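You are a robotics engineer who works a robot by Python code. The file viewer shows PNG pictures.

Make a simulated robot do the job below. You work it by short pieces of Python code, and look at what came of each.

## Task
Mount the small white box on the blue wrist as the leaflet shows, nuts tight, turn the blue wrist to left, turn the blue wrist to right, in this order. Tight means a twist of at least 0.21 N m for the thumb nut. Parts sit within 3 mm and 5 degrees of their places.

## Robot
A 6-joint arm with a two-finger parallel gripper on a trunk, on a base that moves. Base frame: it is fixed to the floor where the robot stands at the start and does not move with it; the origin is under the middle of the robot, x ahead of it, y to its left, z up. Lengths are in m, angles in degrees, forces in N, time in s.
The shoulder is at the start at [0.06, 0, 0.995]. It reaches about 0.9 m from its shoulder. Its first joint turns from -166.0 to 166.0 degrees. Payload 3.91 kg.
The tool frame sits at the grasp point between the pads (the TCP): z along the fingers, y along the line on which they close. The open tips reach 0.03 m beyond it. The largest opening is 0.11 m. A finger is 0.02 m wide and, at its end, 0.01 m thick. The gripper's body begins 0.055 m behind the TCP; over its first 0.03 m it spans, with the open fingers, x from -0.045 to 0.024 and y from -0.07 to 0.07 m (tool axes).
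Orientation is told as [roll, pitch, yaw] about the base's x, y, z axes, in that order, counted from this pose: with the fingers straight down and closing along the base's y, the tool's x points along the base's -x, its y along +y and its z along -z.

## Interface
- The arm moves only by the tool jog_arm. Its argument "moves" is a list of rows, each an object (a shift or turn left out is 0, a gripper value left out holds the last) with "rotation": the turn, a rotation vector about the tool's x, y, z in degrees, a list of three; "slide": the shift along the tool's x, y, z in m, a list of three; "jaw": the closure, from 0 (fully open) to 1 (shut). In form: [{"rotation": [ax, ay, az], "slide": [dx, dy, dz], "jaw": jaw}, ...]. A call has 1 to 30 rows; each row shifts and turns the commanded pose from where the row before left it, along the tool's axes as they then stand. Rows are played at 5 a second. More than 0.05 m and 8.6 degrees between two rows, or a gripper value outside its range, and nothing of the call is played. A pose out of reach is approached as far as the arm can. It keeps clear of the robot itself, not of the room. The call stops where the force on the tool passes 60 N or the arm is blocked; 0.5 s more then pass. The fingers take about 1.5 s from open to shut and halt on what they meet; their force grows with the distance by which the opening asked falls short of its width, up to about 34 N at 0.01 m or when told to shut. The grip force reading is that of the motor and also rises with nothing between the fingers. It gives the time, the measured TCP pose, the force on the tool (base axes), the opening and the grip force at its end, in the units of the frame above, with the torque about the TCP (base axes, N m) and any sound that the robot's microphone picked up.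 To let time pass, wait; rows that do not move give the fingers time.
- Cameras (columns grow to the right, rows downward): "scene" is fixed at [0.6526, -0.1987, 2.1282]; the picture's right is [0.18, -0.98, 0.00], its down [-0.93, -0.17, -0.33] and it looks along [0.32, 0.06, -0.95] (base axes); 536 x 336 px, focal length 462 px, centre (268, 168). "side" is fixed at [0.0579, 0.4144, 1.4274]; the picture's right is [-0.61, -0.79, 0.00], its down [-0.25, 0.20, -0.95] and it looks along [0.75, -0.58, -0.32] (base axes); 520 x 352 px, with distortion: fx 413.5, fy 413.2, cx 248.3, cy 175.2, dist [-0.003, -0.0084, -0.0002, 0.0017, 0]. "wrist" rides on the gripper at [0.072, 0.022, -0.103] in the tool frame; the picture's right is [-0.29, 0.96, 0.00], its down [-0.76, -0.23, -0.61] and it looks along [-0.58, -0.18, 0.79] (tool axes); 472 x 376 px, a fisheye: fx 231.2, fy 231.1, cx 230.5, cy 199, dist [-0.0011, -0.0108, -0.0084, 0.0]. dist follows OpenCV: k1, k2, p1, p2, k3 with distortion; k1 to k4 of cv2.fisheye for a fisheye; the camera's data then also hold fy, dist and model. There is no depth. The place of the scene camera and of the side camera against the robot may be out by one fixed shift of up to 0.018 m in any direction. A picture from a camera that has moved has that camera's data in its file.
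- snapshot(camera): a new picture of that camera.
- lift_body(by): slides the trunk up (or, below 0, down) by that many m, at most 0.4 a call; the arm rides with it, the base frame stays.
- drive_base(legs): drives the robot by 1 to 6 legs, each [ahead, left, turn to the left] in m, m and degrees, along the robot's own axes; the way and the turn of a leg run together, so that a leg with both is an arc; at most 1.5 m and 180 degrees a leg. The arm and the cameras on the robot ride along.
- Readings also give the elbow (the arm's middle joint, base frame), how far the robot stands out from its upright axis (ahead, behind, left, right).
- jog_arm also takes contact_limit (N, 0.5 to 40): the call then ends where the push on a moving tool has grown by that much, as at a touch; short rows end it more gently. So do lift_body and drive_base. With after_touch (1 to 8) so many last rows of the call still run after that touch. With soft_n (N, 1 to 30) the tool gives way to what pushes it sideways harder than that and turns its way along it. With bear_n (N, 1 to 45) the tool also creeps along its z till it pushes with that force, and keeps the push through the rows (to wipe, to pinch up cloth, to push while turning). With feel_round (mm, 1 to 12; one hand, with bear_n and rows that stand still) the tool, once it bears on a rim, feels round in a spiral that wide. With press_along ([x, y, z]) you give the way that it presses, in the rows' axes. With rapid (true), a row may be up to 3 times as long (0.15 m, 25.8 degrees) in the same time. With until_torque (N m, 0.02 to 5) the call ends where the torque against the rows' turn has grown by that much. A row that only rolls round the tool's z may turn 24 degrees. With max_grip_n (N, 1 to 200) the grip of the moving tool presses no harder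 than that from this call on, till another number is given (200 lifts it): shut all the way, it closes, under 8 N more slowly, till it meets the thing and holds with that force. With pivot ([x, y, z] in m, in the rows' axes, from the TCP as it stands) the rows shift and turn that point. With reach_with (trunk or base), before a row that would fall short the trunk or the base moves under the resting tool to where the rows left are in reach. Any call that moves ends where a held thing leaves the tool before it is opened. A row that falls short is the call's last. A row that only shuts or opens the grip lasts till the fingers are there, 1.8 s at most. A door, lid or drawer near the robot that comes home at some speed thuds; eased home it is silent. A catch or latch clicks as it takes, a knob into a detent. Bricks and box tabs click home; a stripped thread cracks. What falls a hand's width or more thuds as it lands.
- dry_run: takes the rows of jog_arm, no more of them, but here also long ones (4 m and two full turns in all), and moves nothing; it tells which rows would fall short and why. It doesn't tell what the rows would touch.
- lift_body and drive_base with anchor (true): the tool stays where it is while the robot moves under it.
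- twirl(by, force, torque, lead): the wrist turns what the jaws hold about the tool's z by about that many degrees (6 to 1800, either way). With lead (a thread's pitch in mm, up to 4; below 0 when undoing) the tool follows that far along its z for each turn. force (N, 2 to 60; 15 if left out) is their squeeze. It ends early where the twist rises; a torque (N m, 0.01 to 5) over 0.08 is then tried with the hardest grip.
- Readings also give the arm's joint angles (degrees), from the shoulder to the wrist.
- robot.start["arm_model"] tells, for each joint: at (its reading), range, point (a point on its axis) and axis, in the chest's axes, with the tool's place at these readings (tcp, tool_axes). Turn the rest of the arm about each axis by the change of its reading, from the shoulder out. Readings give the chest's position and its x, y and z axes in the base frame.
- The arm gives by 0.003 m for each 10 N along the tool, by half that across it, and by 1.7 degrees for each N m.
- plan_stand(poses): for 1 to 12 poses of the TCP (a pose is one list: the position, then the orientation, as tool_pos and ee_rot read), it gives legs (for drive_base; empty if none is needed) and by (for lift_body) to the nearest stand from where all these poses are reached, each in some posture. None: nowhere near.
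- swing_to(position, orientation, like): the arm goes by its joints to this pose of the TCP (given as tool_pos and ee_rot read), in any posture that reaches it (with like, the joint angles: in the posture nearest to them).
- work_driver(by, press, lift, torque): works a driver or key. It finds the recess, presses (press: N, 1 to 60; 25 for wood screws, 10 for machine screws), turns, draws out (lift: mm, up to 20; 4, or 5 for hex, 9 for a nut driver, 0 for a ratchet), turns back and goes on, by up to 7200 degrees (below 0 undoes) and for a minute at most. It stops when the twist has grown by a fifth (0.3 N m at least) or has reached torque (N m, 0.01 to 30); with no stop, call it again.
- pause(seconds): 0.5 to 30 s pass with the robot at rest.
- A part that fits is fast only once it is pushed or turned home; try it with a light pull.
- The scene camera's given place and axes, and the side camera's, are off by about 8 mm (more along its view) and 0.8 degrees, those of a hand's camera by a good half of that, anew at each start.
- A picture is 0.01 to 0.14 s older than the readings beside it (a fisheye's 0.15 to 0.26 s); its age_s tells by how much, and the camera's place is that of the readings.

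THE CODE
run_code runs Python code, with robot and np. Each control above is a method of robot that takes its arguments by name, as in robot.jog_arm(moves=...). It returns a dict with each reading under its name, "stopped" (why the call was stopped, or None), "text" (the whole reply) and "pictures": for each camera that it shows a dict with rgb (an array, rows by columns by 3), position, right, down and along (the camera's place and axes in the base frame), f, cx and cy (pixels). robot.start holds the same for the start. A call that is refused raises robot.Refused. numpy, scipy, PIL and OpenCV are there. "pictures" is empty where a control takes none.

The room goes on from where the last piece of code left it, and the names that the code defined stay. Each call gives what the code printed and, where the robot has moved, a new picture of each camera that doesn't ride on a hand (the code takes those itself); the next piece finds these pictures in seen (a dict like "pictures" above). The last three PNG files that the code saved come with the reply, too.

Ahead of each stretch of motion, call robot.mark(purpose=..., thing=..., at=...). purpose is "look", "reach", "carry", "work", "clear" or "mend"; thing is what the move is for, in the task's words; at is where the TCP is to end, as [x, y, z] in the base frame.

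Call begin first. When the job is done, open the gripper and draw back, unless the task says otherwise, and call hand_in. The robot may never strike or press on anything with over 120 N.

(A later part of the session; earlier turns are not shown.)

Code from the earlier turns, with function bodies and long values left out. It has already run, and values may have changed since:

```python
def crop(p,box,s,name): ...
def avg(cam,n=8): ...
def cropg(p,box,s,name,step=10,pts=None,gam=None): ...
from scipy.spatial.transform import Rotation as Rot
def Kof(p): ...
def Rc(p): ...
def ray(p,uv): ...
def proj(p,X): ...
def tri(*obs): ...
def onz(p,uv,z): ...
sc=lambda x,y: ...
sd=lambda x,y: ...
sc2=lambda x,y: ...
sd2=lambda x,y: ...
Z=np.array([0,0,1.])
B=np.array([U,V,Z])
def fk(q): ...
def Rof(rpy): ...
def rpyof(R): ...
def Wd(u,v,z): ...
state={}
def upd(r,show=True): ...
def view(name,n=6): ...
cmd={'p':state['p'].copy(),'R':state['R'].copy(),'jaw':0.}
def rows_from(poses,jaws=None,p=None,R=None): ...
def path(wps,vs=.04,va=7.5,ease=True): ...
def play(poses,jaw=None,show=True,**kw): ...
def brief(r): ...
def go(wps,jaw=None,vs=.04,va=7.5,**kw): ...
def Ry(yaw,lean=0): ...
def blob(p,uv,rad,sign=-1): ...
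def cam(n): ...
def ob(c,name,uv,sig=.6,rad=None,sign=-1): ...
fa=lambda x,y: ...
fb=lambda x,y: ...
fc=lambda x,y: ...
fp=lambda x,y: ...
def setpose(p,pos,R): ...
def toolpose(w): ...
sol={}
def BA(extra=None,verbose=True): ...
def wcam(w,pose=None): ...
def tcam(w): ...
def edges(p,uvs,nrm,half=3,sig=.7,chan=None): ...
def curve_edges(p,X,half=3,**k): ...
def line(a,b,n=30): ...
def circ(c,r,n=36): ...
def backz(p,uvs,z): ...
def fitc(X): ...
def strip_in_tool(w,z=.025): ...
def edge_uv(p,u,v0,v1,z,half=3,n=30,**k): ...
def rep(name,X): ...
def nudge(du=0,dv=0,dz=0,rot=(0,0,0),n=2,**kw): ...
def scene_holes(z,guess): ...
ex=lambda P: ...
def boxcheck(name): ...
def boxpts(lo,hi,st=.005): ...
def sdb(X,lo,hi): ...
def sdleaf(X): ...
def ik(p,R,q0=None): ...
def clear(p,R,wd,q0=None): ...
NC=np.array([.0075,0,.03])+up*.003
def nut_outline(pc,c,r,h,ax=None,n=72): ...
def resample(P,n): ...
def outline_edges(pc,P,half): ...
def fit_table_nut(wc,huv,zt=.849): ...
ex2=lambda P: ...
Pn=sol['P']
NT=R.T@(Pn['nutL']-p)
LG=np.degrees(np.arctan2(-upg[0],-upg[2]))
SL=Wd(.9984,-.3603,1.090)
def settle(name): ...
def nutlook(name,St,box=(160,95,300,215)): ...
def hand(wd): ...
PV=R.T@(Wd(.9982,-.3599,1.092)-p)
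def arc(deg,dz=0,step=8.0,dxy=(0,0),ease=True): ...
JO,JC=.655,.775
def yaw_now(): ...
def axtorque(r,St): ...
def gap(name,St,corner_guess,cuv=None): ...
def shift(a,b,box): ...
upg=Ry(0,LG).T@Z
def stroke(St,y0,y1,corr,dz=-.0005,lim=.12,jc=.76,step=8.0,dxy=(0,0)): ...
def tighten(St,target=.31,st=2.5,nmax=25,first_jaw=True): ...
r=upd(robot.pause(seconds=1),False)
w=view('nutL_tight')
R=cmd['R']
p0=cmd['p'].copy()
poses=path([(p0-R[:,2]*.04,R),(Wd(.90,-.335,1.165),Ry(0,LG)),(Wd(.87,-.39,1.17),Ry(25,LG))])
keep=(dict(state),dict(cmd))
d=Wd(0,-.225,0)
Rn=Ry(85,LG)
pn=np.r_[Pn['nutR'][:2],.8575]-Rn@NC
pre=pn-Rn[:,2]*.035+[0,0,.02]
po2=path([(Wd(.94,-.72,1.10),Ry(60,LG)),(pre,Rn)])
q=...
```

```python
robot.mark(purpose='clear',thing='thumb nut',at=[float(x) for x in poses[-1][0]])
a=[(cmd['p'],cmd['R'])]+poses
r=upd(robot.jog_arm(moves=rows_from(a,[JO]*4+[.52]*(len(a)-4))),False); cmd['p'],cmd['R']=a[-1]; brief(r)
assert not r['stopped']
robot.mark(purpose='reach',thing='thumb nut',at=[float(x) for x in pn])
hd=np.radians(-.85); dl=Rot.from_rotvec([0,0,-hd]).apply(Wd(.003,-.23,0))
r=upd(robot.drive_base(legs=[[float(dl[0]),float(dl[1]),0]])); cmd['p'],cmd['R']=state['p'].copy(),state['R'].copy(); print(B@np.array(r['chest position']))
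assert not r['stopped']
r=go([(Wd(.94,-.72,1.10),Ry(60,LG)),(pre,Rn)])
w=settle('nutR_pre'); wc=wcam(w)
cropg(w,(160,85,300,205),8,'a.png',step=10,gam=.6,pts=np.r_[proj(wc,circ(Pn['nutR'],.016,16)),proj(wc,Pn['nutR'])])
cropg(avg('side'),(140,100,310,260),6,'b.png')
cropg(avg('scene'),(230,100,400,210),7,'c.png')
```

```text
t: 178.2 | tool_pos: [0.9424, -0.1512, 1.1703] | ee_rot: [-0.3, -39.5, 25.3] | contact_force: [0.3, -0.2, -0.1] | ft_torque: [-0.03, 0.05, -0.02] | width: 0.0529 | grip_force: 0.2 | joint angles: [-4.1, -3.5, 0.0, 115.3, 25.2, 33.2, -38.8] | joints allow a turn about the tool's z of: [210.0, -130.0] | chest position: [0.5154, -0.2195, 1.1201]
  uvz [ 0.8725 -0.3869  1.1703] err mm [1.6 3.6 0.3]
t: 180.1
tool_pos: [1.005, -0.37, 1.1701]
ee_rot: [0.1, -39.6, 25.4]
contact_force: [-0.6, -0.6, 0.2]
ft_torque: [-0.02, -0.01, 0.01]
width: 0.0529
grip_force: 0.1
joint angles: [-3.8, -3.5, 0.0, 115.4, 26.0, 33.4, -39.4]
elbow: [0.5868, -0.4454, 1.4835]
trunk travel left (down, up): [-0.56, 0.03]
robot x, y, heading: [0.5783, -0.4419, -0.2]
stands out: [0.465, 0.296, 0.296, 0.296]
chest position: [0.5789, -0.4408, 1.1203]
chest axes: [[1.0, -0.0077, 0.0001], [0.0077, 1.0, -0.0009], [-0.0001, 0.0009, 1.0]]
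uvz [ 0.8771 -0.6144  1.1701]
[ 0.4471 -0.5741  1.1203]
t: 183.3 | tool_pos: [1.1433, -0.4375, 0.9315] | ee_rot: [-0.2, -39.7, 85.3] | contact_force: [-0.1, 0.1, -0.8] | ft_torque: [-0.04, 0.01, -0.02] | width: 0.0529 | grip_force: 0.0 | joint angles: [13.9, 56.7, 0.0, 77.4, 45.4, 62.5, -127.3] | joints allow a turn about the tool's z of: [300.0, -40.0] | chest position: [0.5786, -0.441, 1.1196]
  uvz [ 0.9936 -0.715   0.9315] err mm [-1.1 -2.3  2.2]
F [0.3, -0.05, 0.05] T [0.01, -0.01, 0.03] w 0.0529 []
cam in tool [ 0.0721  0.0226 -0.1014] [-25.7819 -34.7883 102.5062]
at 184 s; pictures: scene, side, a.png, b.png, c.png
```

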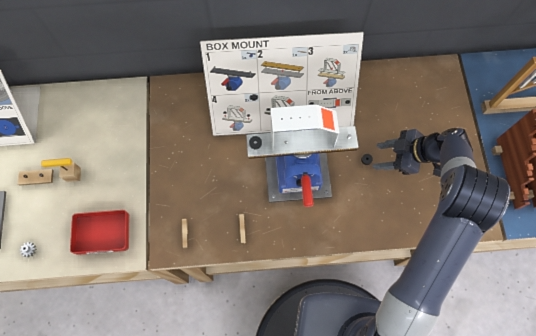

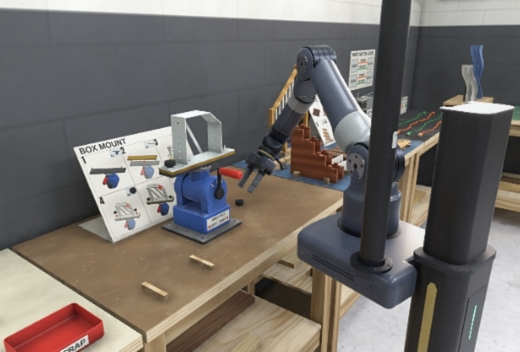

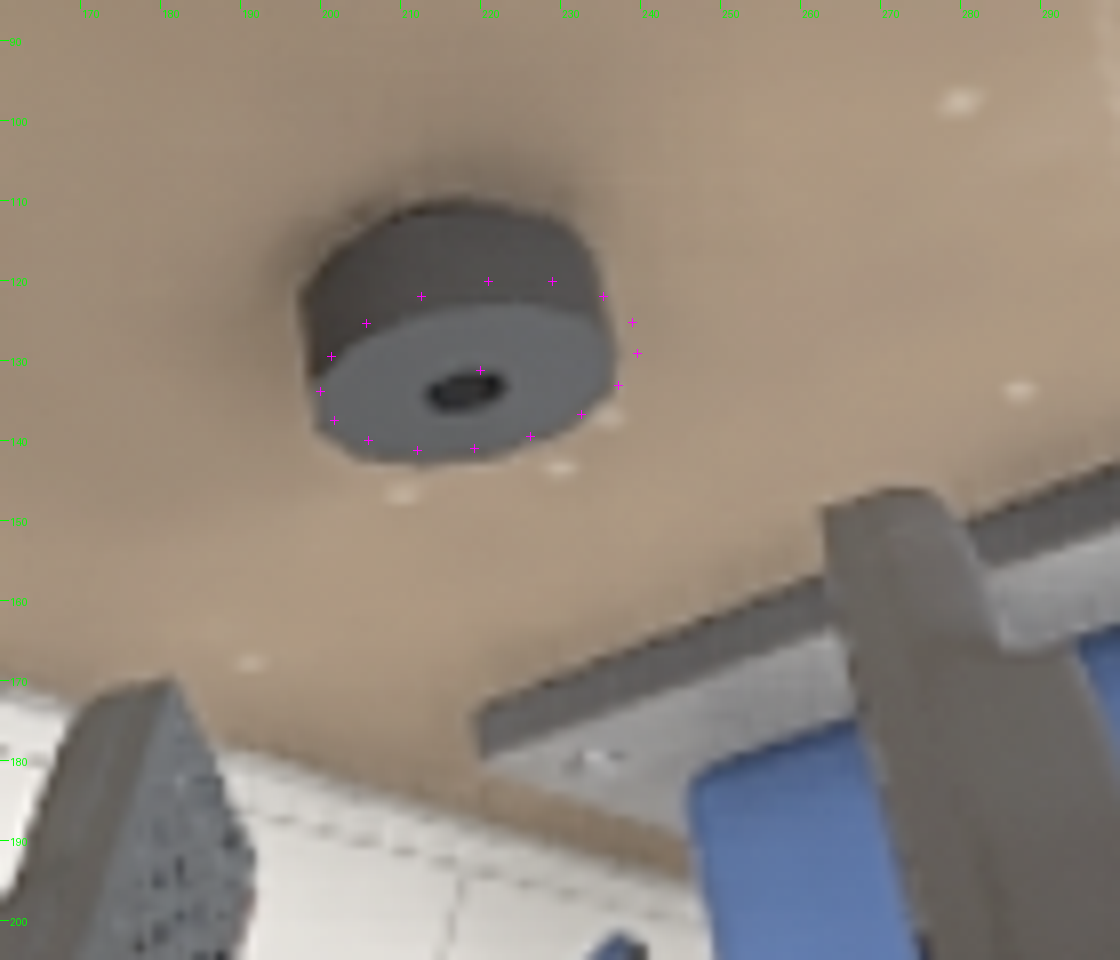

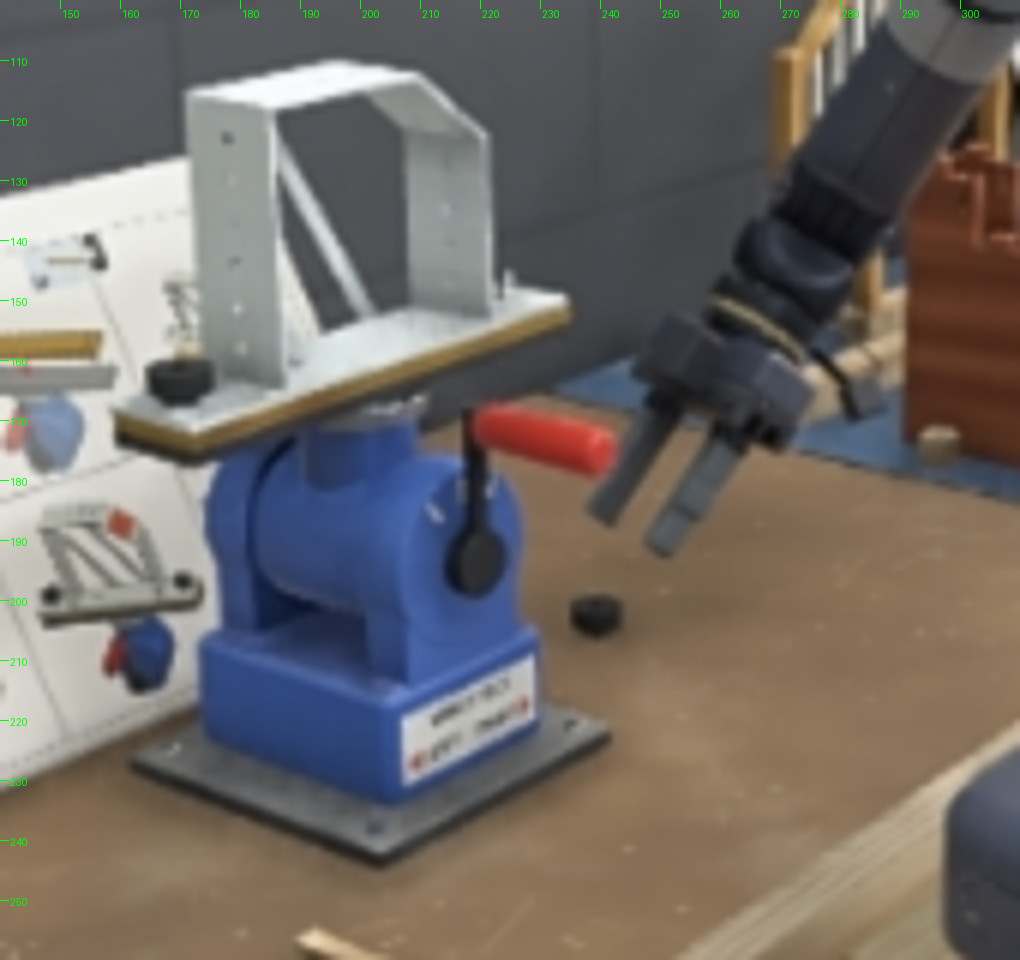

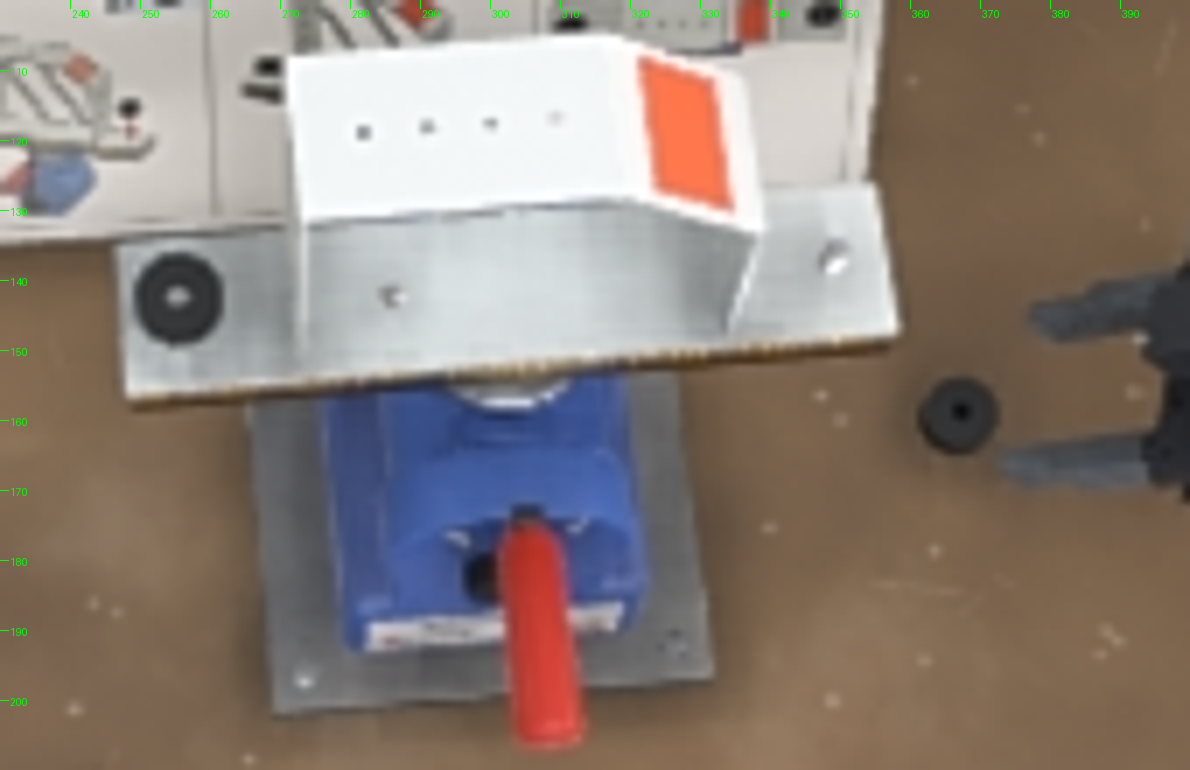

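```python
a=onz(wc,(218.1,133.9),.8668); print(B@a,B@Pn['nutR'],B@onz(sol['C']['S'],sc(1019,350),.8668))
p,R=toolpose(w); NT2=(NT+PV+upg*.0065)/2; print(NT2)
tgt=np.r_[((a*.6+Pn['nutR']*.4))[:2],.8668]
pn=tgt-Rn@NT2
r=go([(pn+(cmd['p']-p)*.8+[0,0,.0005],Rn)],vs=.02)
w=settle('nutR_at'); wc=wcam(w); p,R=toolpose(w); print(B@(p+R@NT2))
cropg(w,(160,115,300,215),8,'a.png',step=10,gam=.6,pts=np.r_[proj(wc,circ(p+R@NT2,.016,16)),proj(wc,p+R@NT2)])
cropg(avg('scene'),(345,135,395,185),18,'c.png',gam=.7,pts=proj(sol['C']['S'],p+R@NT2))
```

```text
[ 1.0105 -0.6777  0.8668] [ 1.0074 -0.6794  0.8666] [ 1.0081 -0.6799  0.8668]
[ 0.0021 -0.      0.0182]
t: 184.9 | tool_pos: [1.1478, -0.4062, 0.8824] | ee_rot: [-0.1, -39.7, 85.2] | contact_force: [0.8, 0.3, -0.1] | ft_torque: [-0.03, 0.01, 0.04] | width: 0.0529 | grip_force: 0.1 | joint angles: [10.4, 62.5, 0.0, 76.6, 49.0, 57.5, -129.6] | joints allow a turn about the tool's z of: [300.0, -40.0] | chest position: [0.5788, -0.4409, 1.1196]
  uvz [ 1.006  -0.6859  0.8824] err mm [-1.4  0.6  1. ]
F [-0.08, -0.05, -0.37] T [0.02, 0.0, -0.01] w 0.0529 []
cam in tool [ 0.0717  0.0221 -0.1039] [-25.784  -34.7865 102.5048]
[ 1.0101 -0.6764  0.8681]
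at 185 s; pictures: scene, side, a.png, c.png
```

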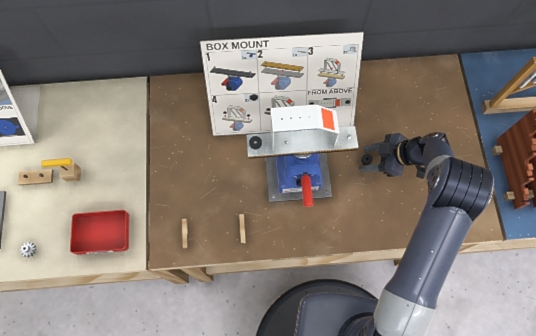

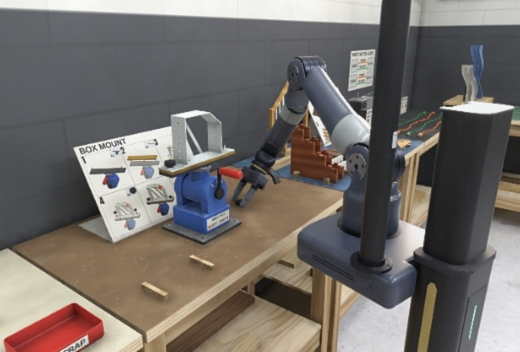

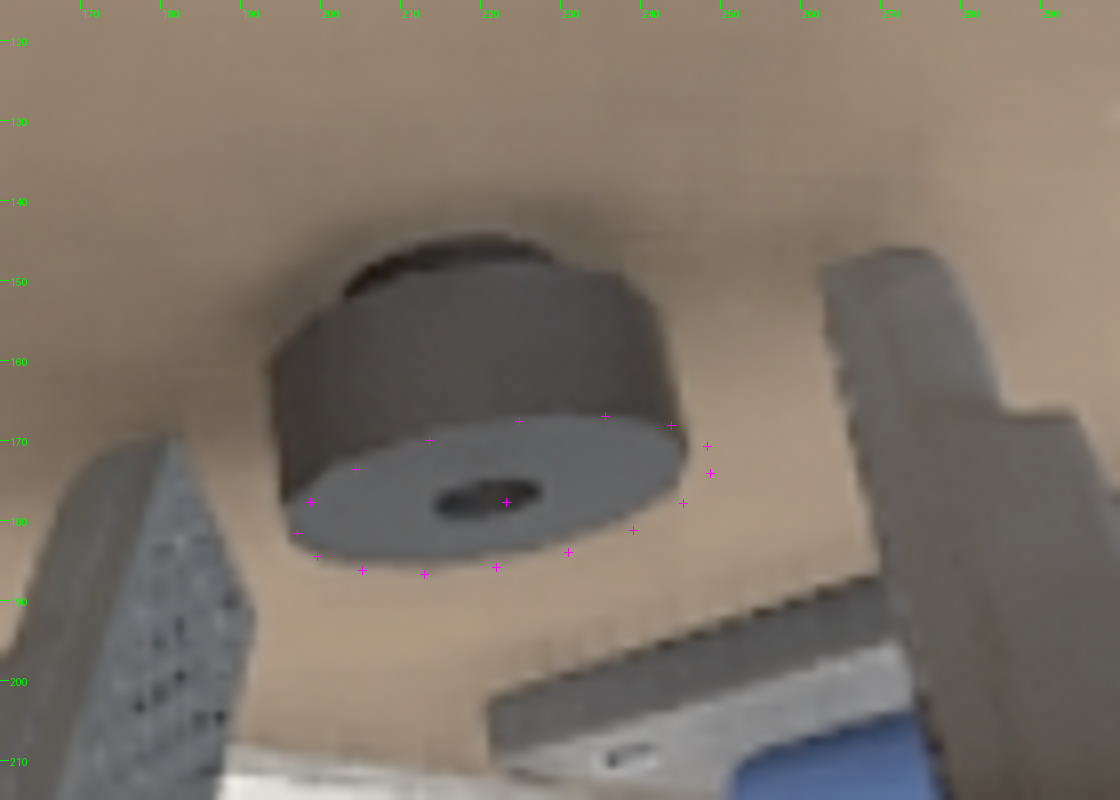

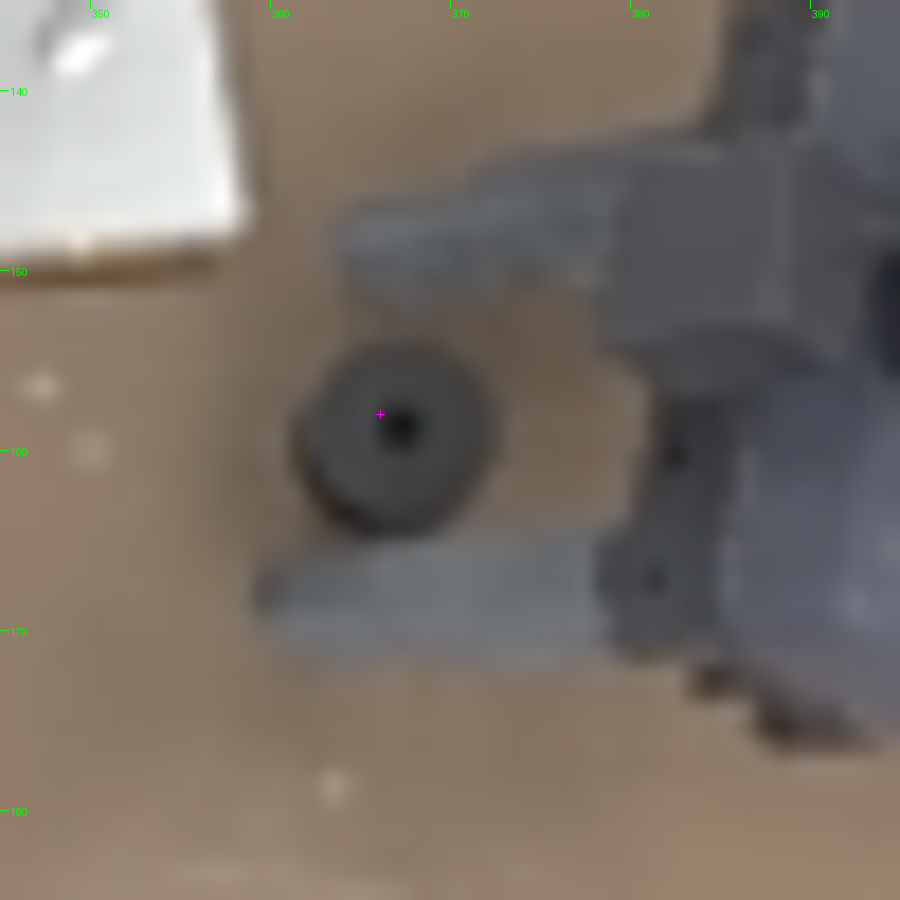

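```python
Rr=cmd['R']; fw=np.r_[Rr[:2,2],0]; fw/=np.linalg.norm(fw); p1=cmd['p']-Rr[:,1]*.001-fw*.0012+[0,0,-.0006]
r=upd(robot.jog_arm(moves=rows_from([(p1,Rr),(p1,Rr),(p1,Rr)],[.6,.6,1])),False); cmd['p']=p1; brief(r)
w=view('nutR_grip'); wc=wcam(w); p,R=toolpose(w); print(B@(p+R@NT2))
Sx=avg('scene'); Sc=dict(sol['C']['S']); Sc['rgb']=Sx['rgb']; hs=blob(Sc,(367.3,158.7),2.6); print(hs,B@onz(Sc,hs,.8668))
cropg(w,(160,115,300,215),8,'a.png',step=10,gam=.6,pts=np.r_[proj(wc,circ(p+R@NT2,.016,16)),proj(wc,p+R@NT2)])
cropg(Sx,(345,135,395,185),18,'c.png',gam=.7,pts=proj(sol['C']['S'],p+R@NT2))
upg=R.T@Z; LG=np.degrees(np.arctan2(-upg[0],-upg[2])); print(LG,upg)
SR=Wd(.9957,-.5903,1.090); Rs=Ry(146,LG); ph=SR+[0,0,.017+.010]-Rs@NT2
poses=path([(cmd['p']+Wd(0,-.01,.04),cmd['R']),(Wd(1.01,-.715,1.06),Ry(110,LG)),(Wd(1.015,-.67,1.145),Ry(135,LG)),(ph,Rs)])
q=None
for p_,R_ in poses[1::2]+poses[-1:]:
    q,e,o=clear(p_,R_,.031,q); print(B@p_,q.round(),round(e,3),o)
```

```text
t: 186.4 | tool_pos: [1.1484, -0.4076, 0.8806] | ee_rot: [0.1, -39.7, 85.1] | contact_force: [0.5, -0.7, 0.1] | mean force: [0.0, 0.28, -0.2] | ft_torque: [0.02, 0.01, 0.03] | width: 0.03 | grip_force: 34.1 | joint angles: [10.5, 62.8, 0.0, 76.2, 48.8, 57.6, -129.3] | joints allow a turn about the tool's z of: [300.0, -40.0] | chest position: [0.5787, -0.441, 1.1196]
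  uvz [ 1.0062 -0.6874  0.8806] err mm [-1.7  0.5 -0.2]
cam in tool [ 0.0707  0.0214 -0.1022] [-25.8124 -34.6841 102.5641]
[ 1.01   -0.6773  0.8654]
(np.float64(367.3425655976676), np.float64(158.7274052478134)) [ 1.0082 -0.6798  0.8668]
39.69744306150803 [-0.6387  0.0014 -0.7694]
[ 1.0078 -0.6987  0.9231] [  12.   58.   -0.   76.   46.   62. -126.] 0.0 {'fing': [('table', 44), ('leaf', 106)], 'body': [('table', 75)], 'arm': [('plate', 150)]}
[ 1.0092 -0.7106  1.002 ] [  12.   54.    0.   66.   37.   79. -125.] 0.0 {'fing': [('plate', 98), ('table', 123)], 'body': [('plate', 99)], 'arm': [('plate', 185)]}
[ 1.0101 -0.7144  1.0706] [  11.   53.   -0.   56.   32.   95. -127.] 0.0 {'fing': [('plate', 73), ('boxR', 133)], 'body': [('plate', 124)], 'arm': [('boxR', 209)]}
[ 1.013  -0.692   1.1305] [   7.   53.   -0.   45.   29.  109. -131.] 0.0 {'fing': [('plate', 61), ('boxR', 105)], 'body': [('boxR', 137)], 'arm': [('boxS', 198)]}
[ 1.0125 -0.6466  1.1437] [   0.   53.   -0.   42.   27.  115. -136.] 0.0 {'fing': [('plate', 42), ('boxR', 57)], 'body': [('boxR', 93)], 'arm': [('boxS', 161)]}
[ 1.0023 -0.5978  1.1324] [  -5.   51.    0.   47.   25.  112. -138.] 0.0 {'fing': [('boxR', 8), ('boxS', 25)], 'body': [('boxR', 41)], 'arm': [('boxS', 124)]}
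[ 1.0023 -0.5978  1.1324] [  -5.   51.    0.   47.   25.  112. -138.] 0.0 {'fing': [('boxR', 8), ('boxS', 25)], 'body': [('boxR', 41)], 'arm': [('boxS', 124)]}
at 186 s; pictures: scene, side, a.png, c.png
```

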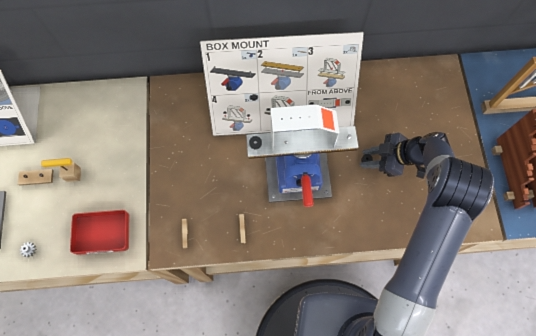

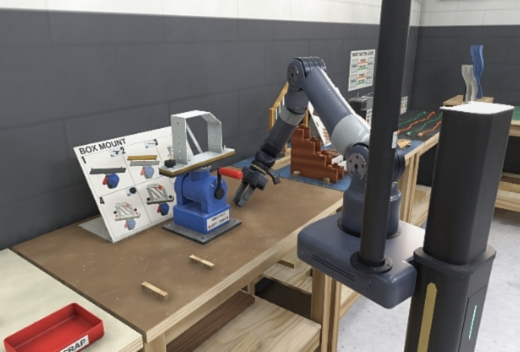

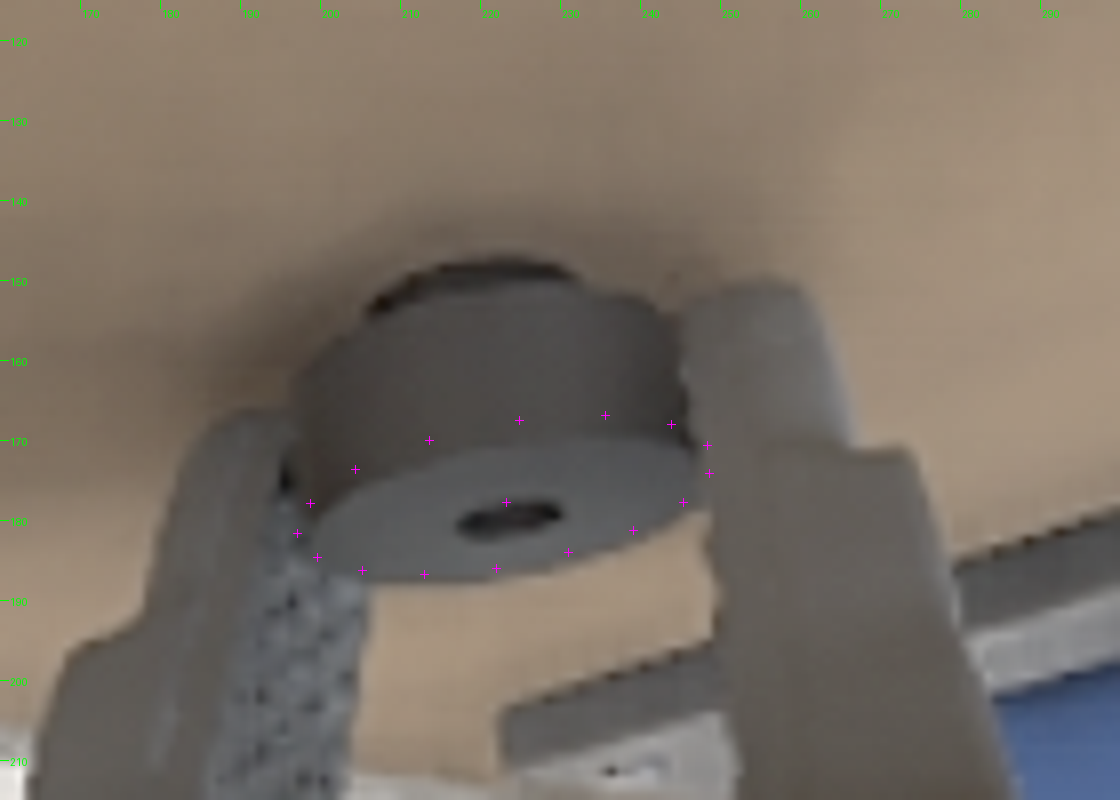

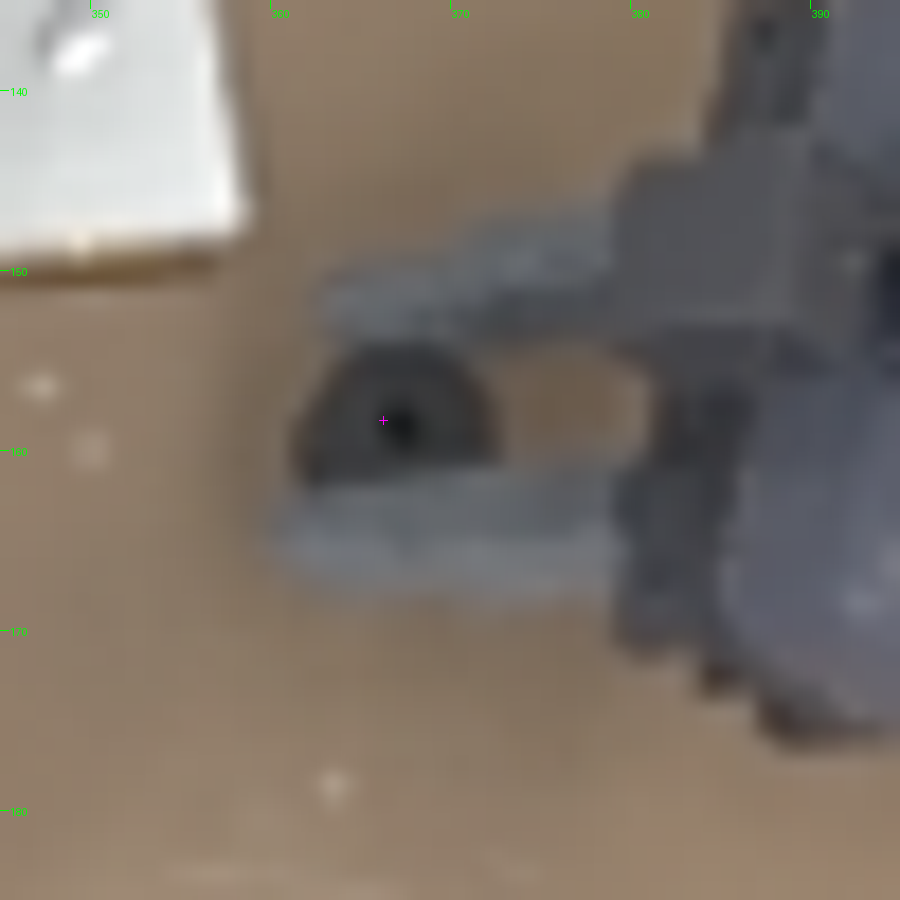

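```python
X,e=tri((wc,(223.6,179.8)),(Sc,hs)); Xz=onz(wc,(223.6,179.8),.8668); print(B@X,e,B@Xz)
o,d=ray(wc,(223.6,179.8)); Xm=o+d*(((X*.65+Xz*.35)-o)@d); NT=R.T@(Xm-p); print(NT)
upg=Ry(0,LG).T@Z; PV=NT-upg*.0065
Rs=Ry(145,LG); ph=SR+[0,0,.017+.010]-Rs@NT
robot.mark(purpose='carry',thing='thumb nut',at=[float(x) for x in ph-[0,0,.018]])
r=go([(cmd['p']+Wd(0,-.01,.04),cmd['R']),(Wd(1.005,-.705,1.06),Ry(108,LG)),(Wd(1.008,-.66,1.137),Ry(128,LG)),(ph,Rs)])
w=settle('nutR_hover'); wc=wcam(w); p,R=toolpose(w); nt=p+R@NT; print(B@nt,R@upg)
Sx,Dx=avg('scene'),avg('side')
cropg(w,(160,85,300,205),8,'a.png',step=10,gam=.6,pts=np.r_[proj(wc,circ(SR,.003,8)),proj(wc,circ(SR-[0,0,.015],.0046,8)),proj(wc,nt)])
cropg(Dx,(200,120,250,160),22,'b.png',gam=.7,pts=proj(sol['C']['D'],np.r_[[nt,SR],circ(nt-[0,0,.017],.009,12)]))
cropg(Sx,(330,115,375,150),25,'c.png',gam=.7,pts=proj(sol['C']['S'],np.r_[[nt,SR],circ(nt,.0155,12)]))
```

```text
[ 1.0082 -0.6798  0.8677] [0.0004 0.0004] [ 1.01   -0.6774  0.8668]
[0.0024 0.0003 0.0154]
t: 189.1 | tool_pos: [1.1208, -0.3221, 1.1309] | ee_rot: [-0.2, -40.1, 145.0] | contact_force: [0.8, -1.2, -0.1] | ft_torque: [0.03, 0.02, 0.01] | width: 0.03 | grip_force: 34.2 | joint angles: [-4.7, 50.8, 0.0, 48.5, 26.0, 111.3, -137.8] | joints allow a turn about the tool's z of: [310.0, -30.0] | chest position: [0.5787, -0.4406, 1.1196]
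  uvz [ 1.0013 -0.5977  1.1309] err mm [ 0.6 -1.4  0.5]
F [0.16, -0.05, -0.41] T [0.0, -0.03, 0.01] w 0.03 []
cam in tool [ 0.0719  0.0215 -0.1025] [-25.8183 -34.5254 102.5202]
[ 0.9957 -0.5916  1.1173] [ 0.0037 -0.0057  1.    ]
at 190 s; pictures: scene, side, a.png, b.png, c.png
```

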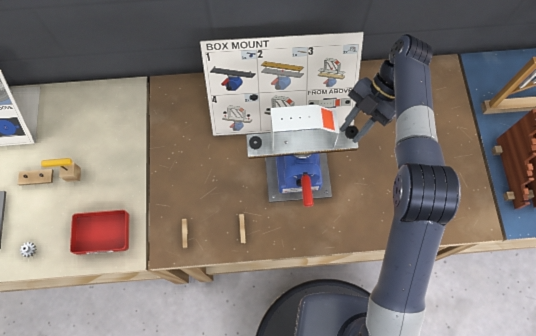

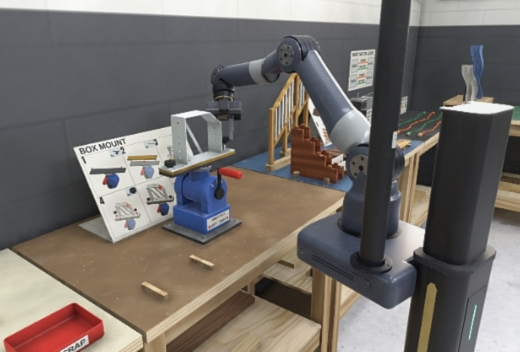

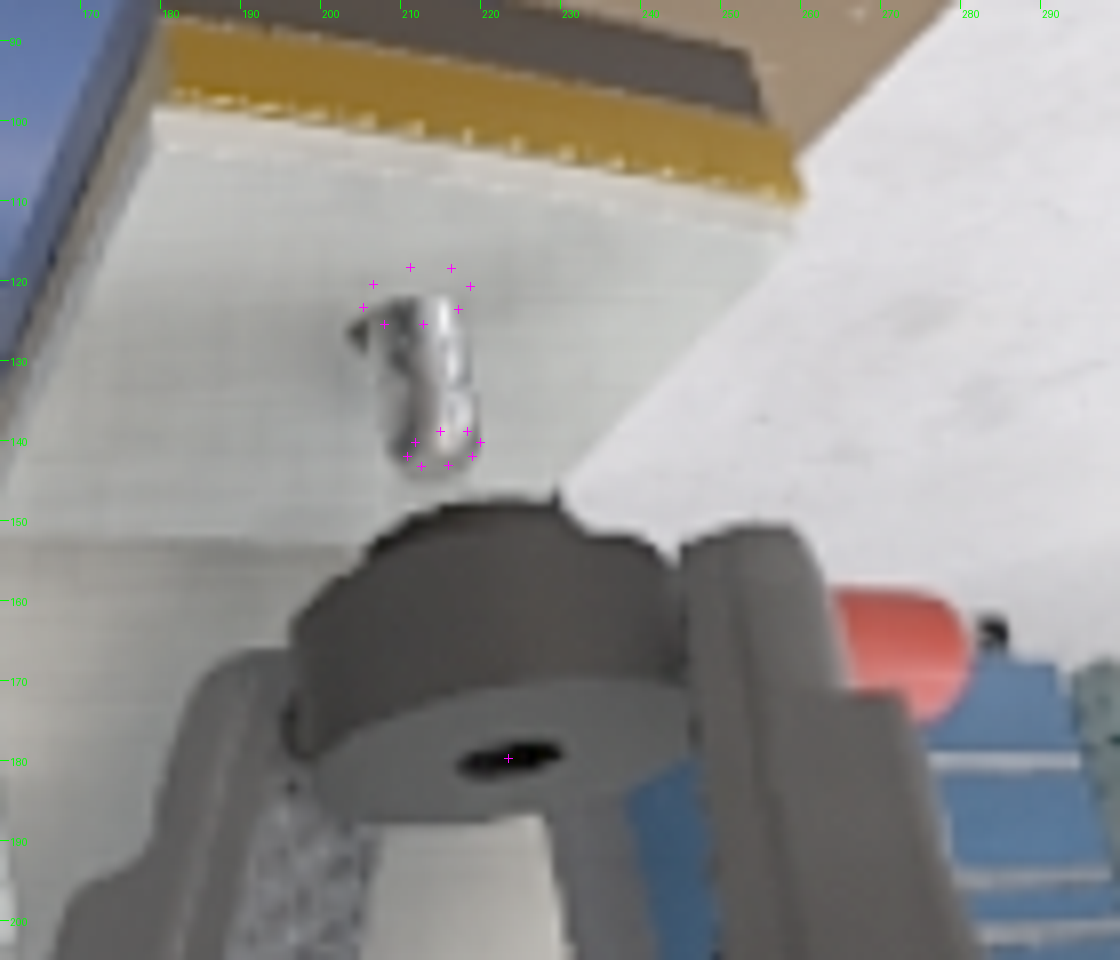

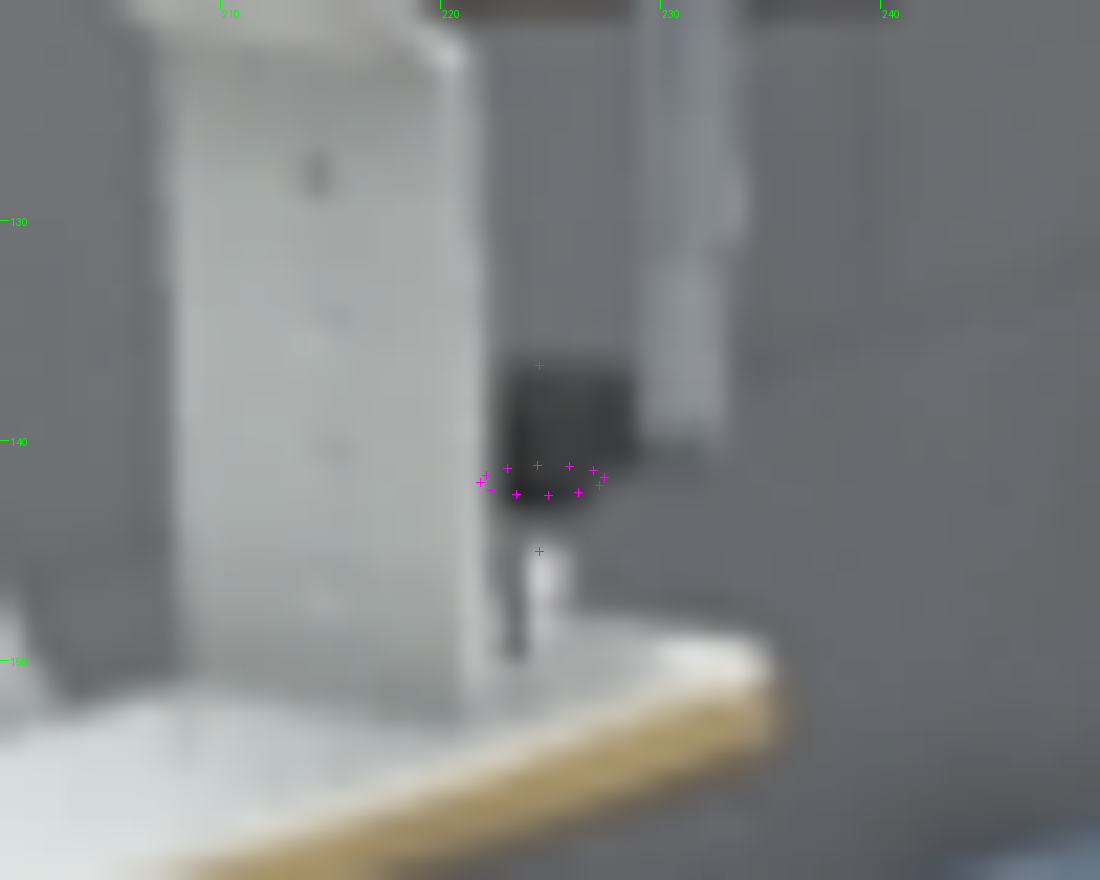

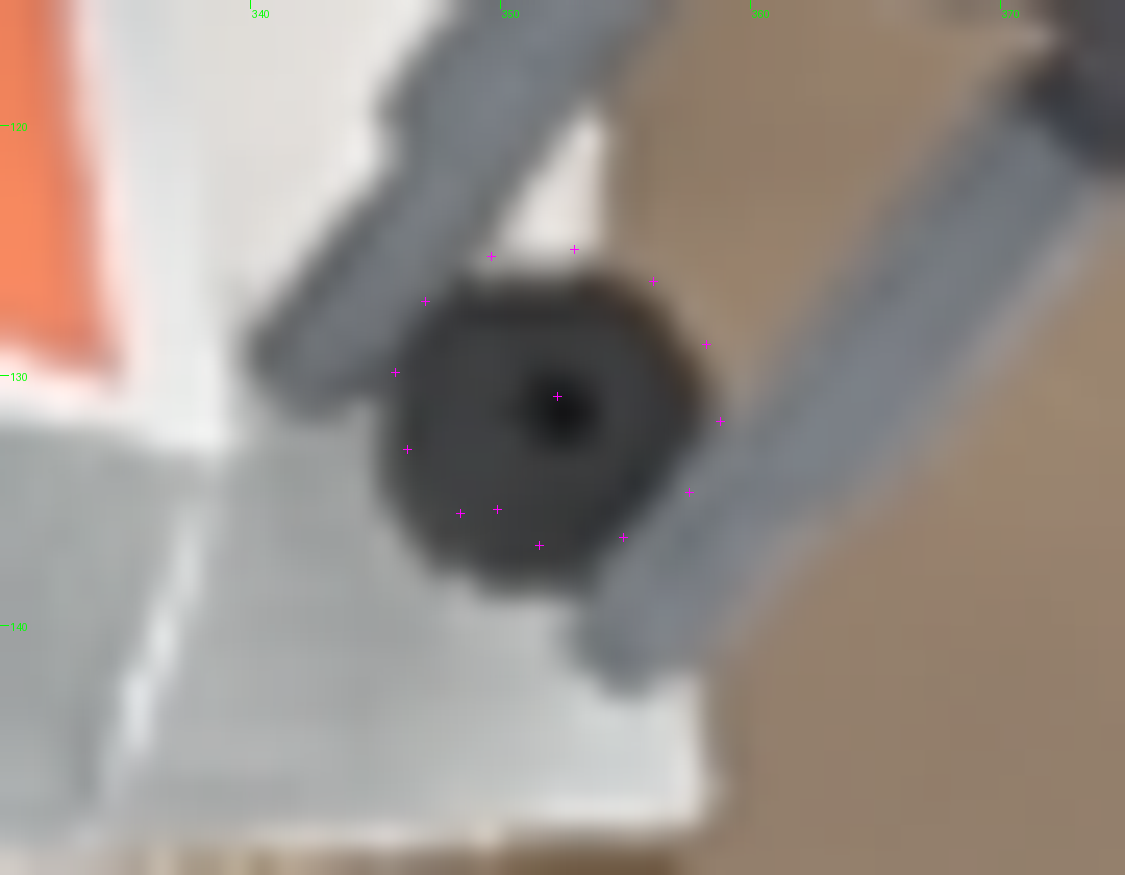

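```python
Sc['rgb']=Sx['rgb']; print(B@onz(Sc,blob(Sc,(255.5,142.6),8.5),1.087),B@onz(Sc,blob(Sc,(352.5,131.4),2.6),nt[2]))
r=nudge(.0008,.0015,-.006,n=3)
w,p,R=nutlook('nutR_h2',SR)
Sc['rgb']=avg('scene')['rgb']; nt=p+R@NT; print(B@onz(Sc,blob(Sc,proj(Sc,nt)[0],2.6),nt[2]))
```

```text
[ 0.9993 -0.3603  1.087 ] [ 0.9942 -0.5917  1.1173]
t: 190.5 | tool_pos: [1.1212, -0.3205, 1.1236] | ee_rot: [-0.2, -40.1, 144.9] | contact_force: [-0.2, -0.3, 0.2] | ft_torque: [-0.02, 0.01, 0.01] | width: 0.03 | grip_force: 34.5 | joint angles: [-4.8, 51.3, 0.0, 48.8, 26.0, 110.6, -138.0] | joints allow a turn about the tool's z of: [310.0, -30.0] | chest position: [0.5787, -0.4406, 1.1196]
  uvz [ 1.0021 -0.5963  1.1236] err mm [ 0.6 -1.5 -0.8]
F [-0.27, 0.16, -0.35] T [-0.03, 0.04, 0.0] w 0.03 []
cam in tool [ 0.0711  0.022  -0.1038] [-25.6486 -34.6691 102.5405]
nut top [ 0.9966 -0.59    1.1109] axis [ 0.003 -0.006  1.   ]
[ 0.9953 -0.591   1.1109]
at 191 s; pictures: scene, side, a.png
```

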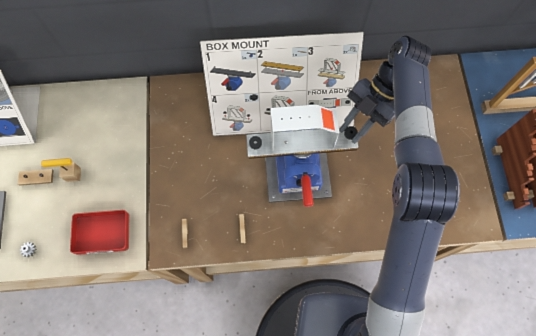

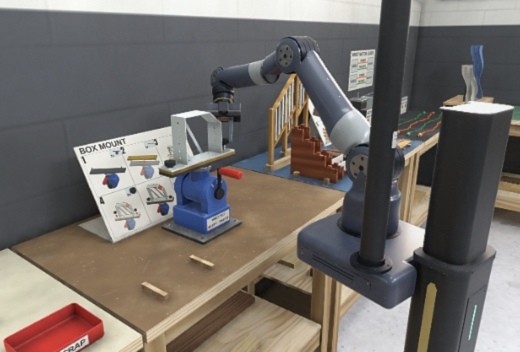

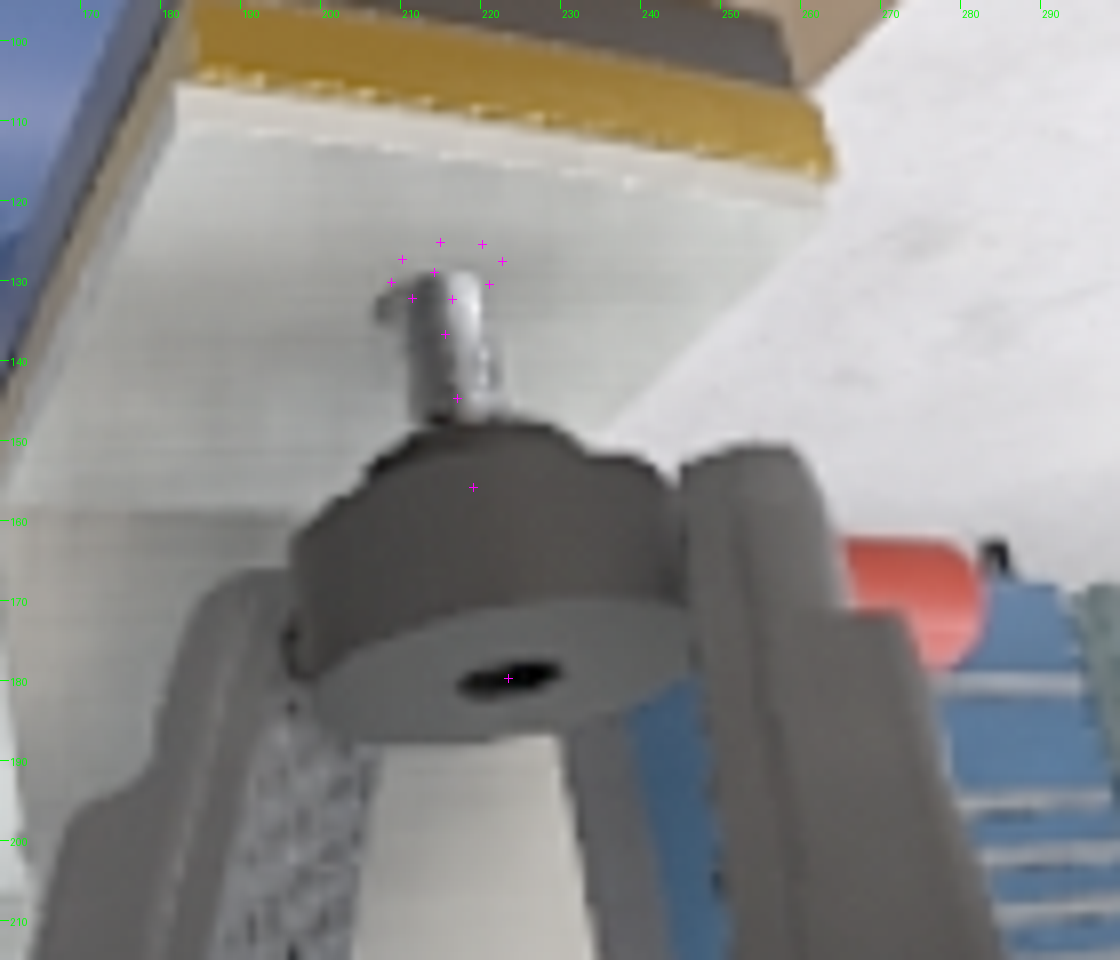

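```python
p0,Rr=cmd['p'].copy(),cmd['R']
r=play([(p0+Wd(.0002,.0002,-.0012*i),Rr) for i in range(1,13)],contact_limit=6)
w,p,R=nutlook('nutR_h3',SR)
cropg(avg('side'),(140,120,260,190),8,'b.png')
```

```text
t: 193.9 | tool_pos: [1.1226, -0.3195, 1.1145] | ee_rot: [-0.1, -39.8, 144.9] | contact_force: [3.4, 0.3, 0.2] | ft_torque: [-0.05, -0.05, -0.01] | width: 0.0298 | grip_force: 34.5 | joint angles: [-4.9, 51.7, 0.0, 49.8, 25.7, 109.1, -138.6] | joints allow a turn about the tool's z of: [310.0, -30.0] | chest position: [0.5787, -0.4407, 1.1195] | stopped in row 12: the force on the tool changed by as much as was asked; the commanded pose now lies on the row's line, as far along as the tool got
  uvz [ 1.0037 -0.5957  1.1145] err mm [0. 0. 0.]
F [2.33, -0.89, -0.82] T [-0.08, -0.05, -0.05] w 0.0298 []
cam in tool [ 0.0721  0.0232 -0.1015] [-25.738  -34.6474 102.5515]
nut top [ 0.9974 -0.5897  1.1006] axis [ 0.0001 -0.0019  1.    ]
at 194 s; pictures: scene, side, a.png, b.png
```

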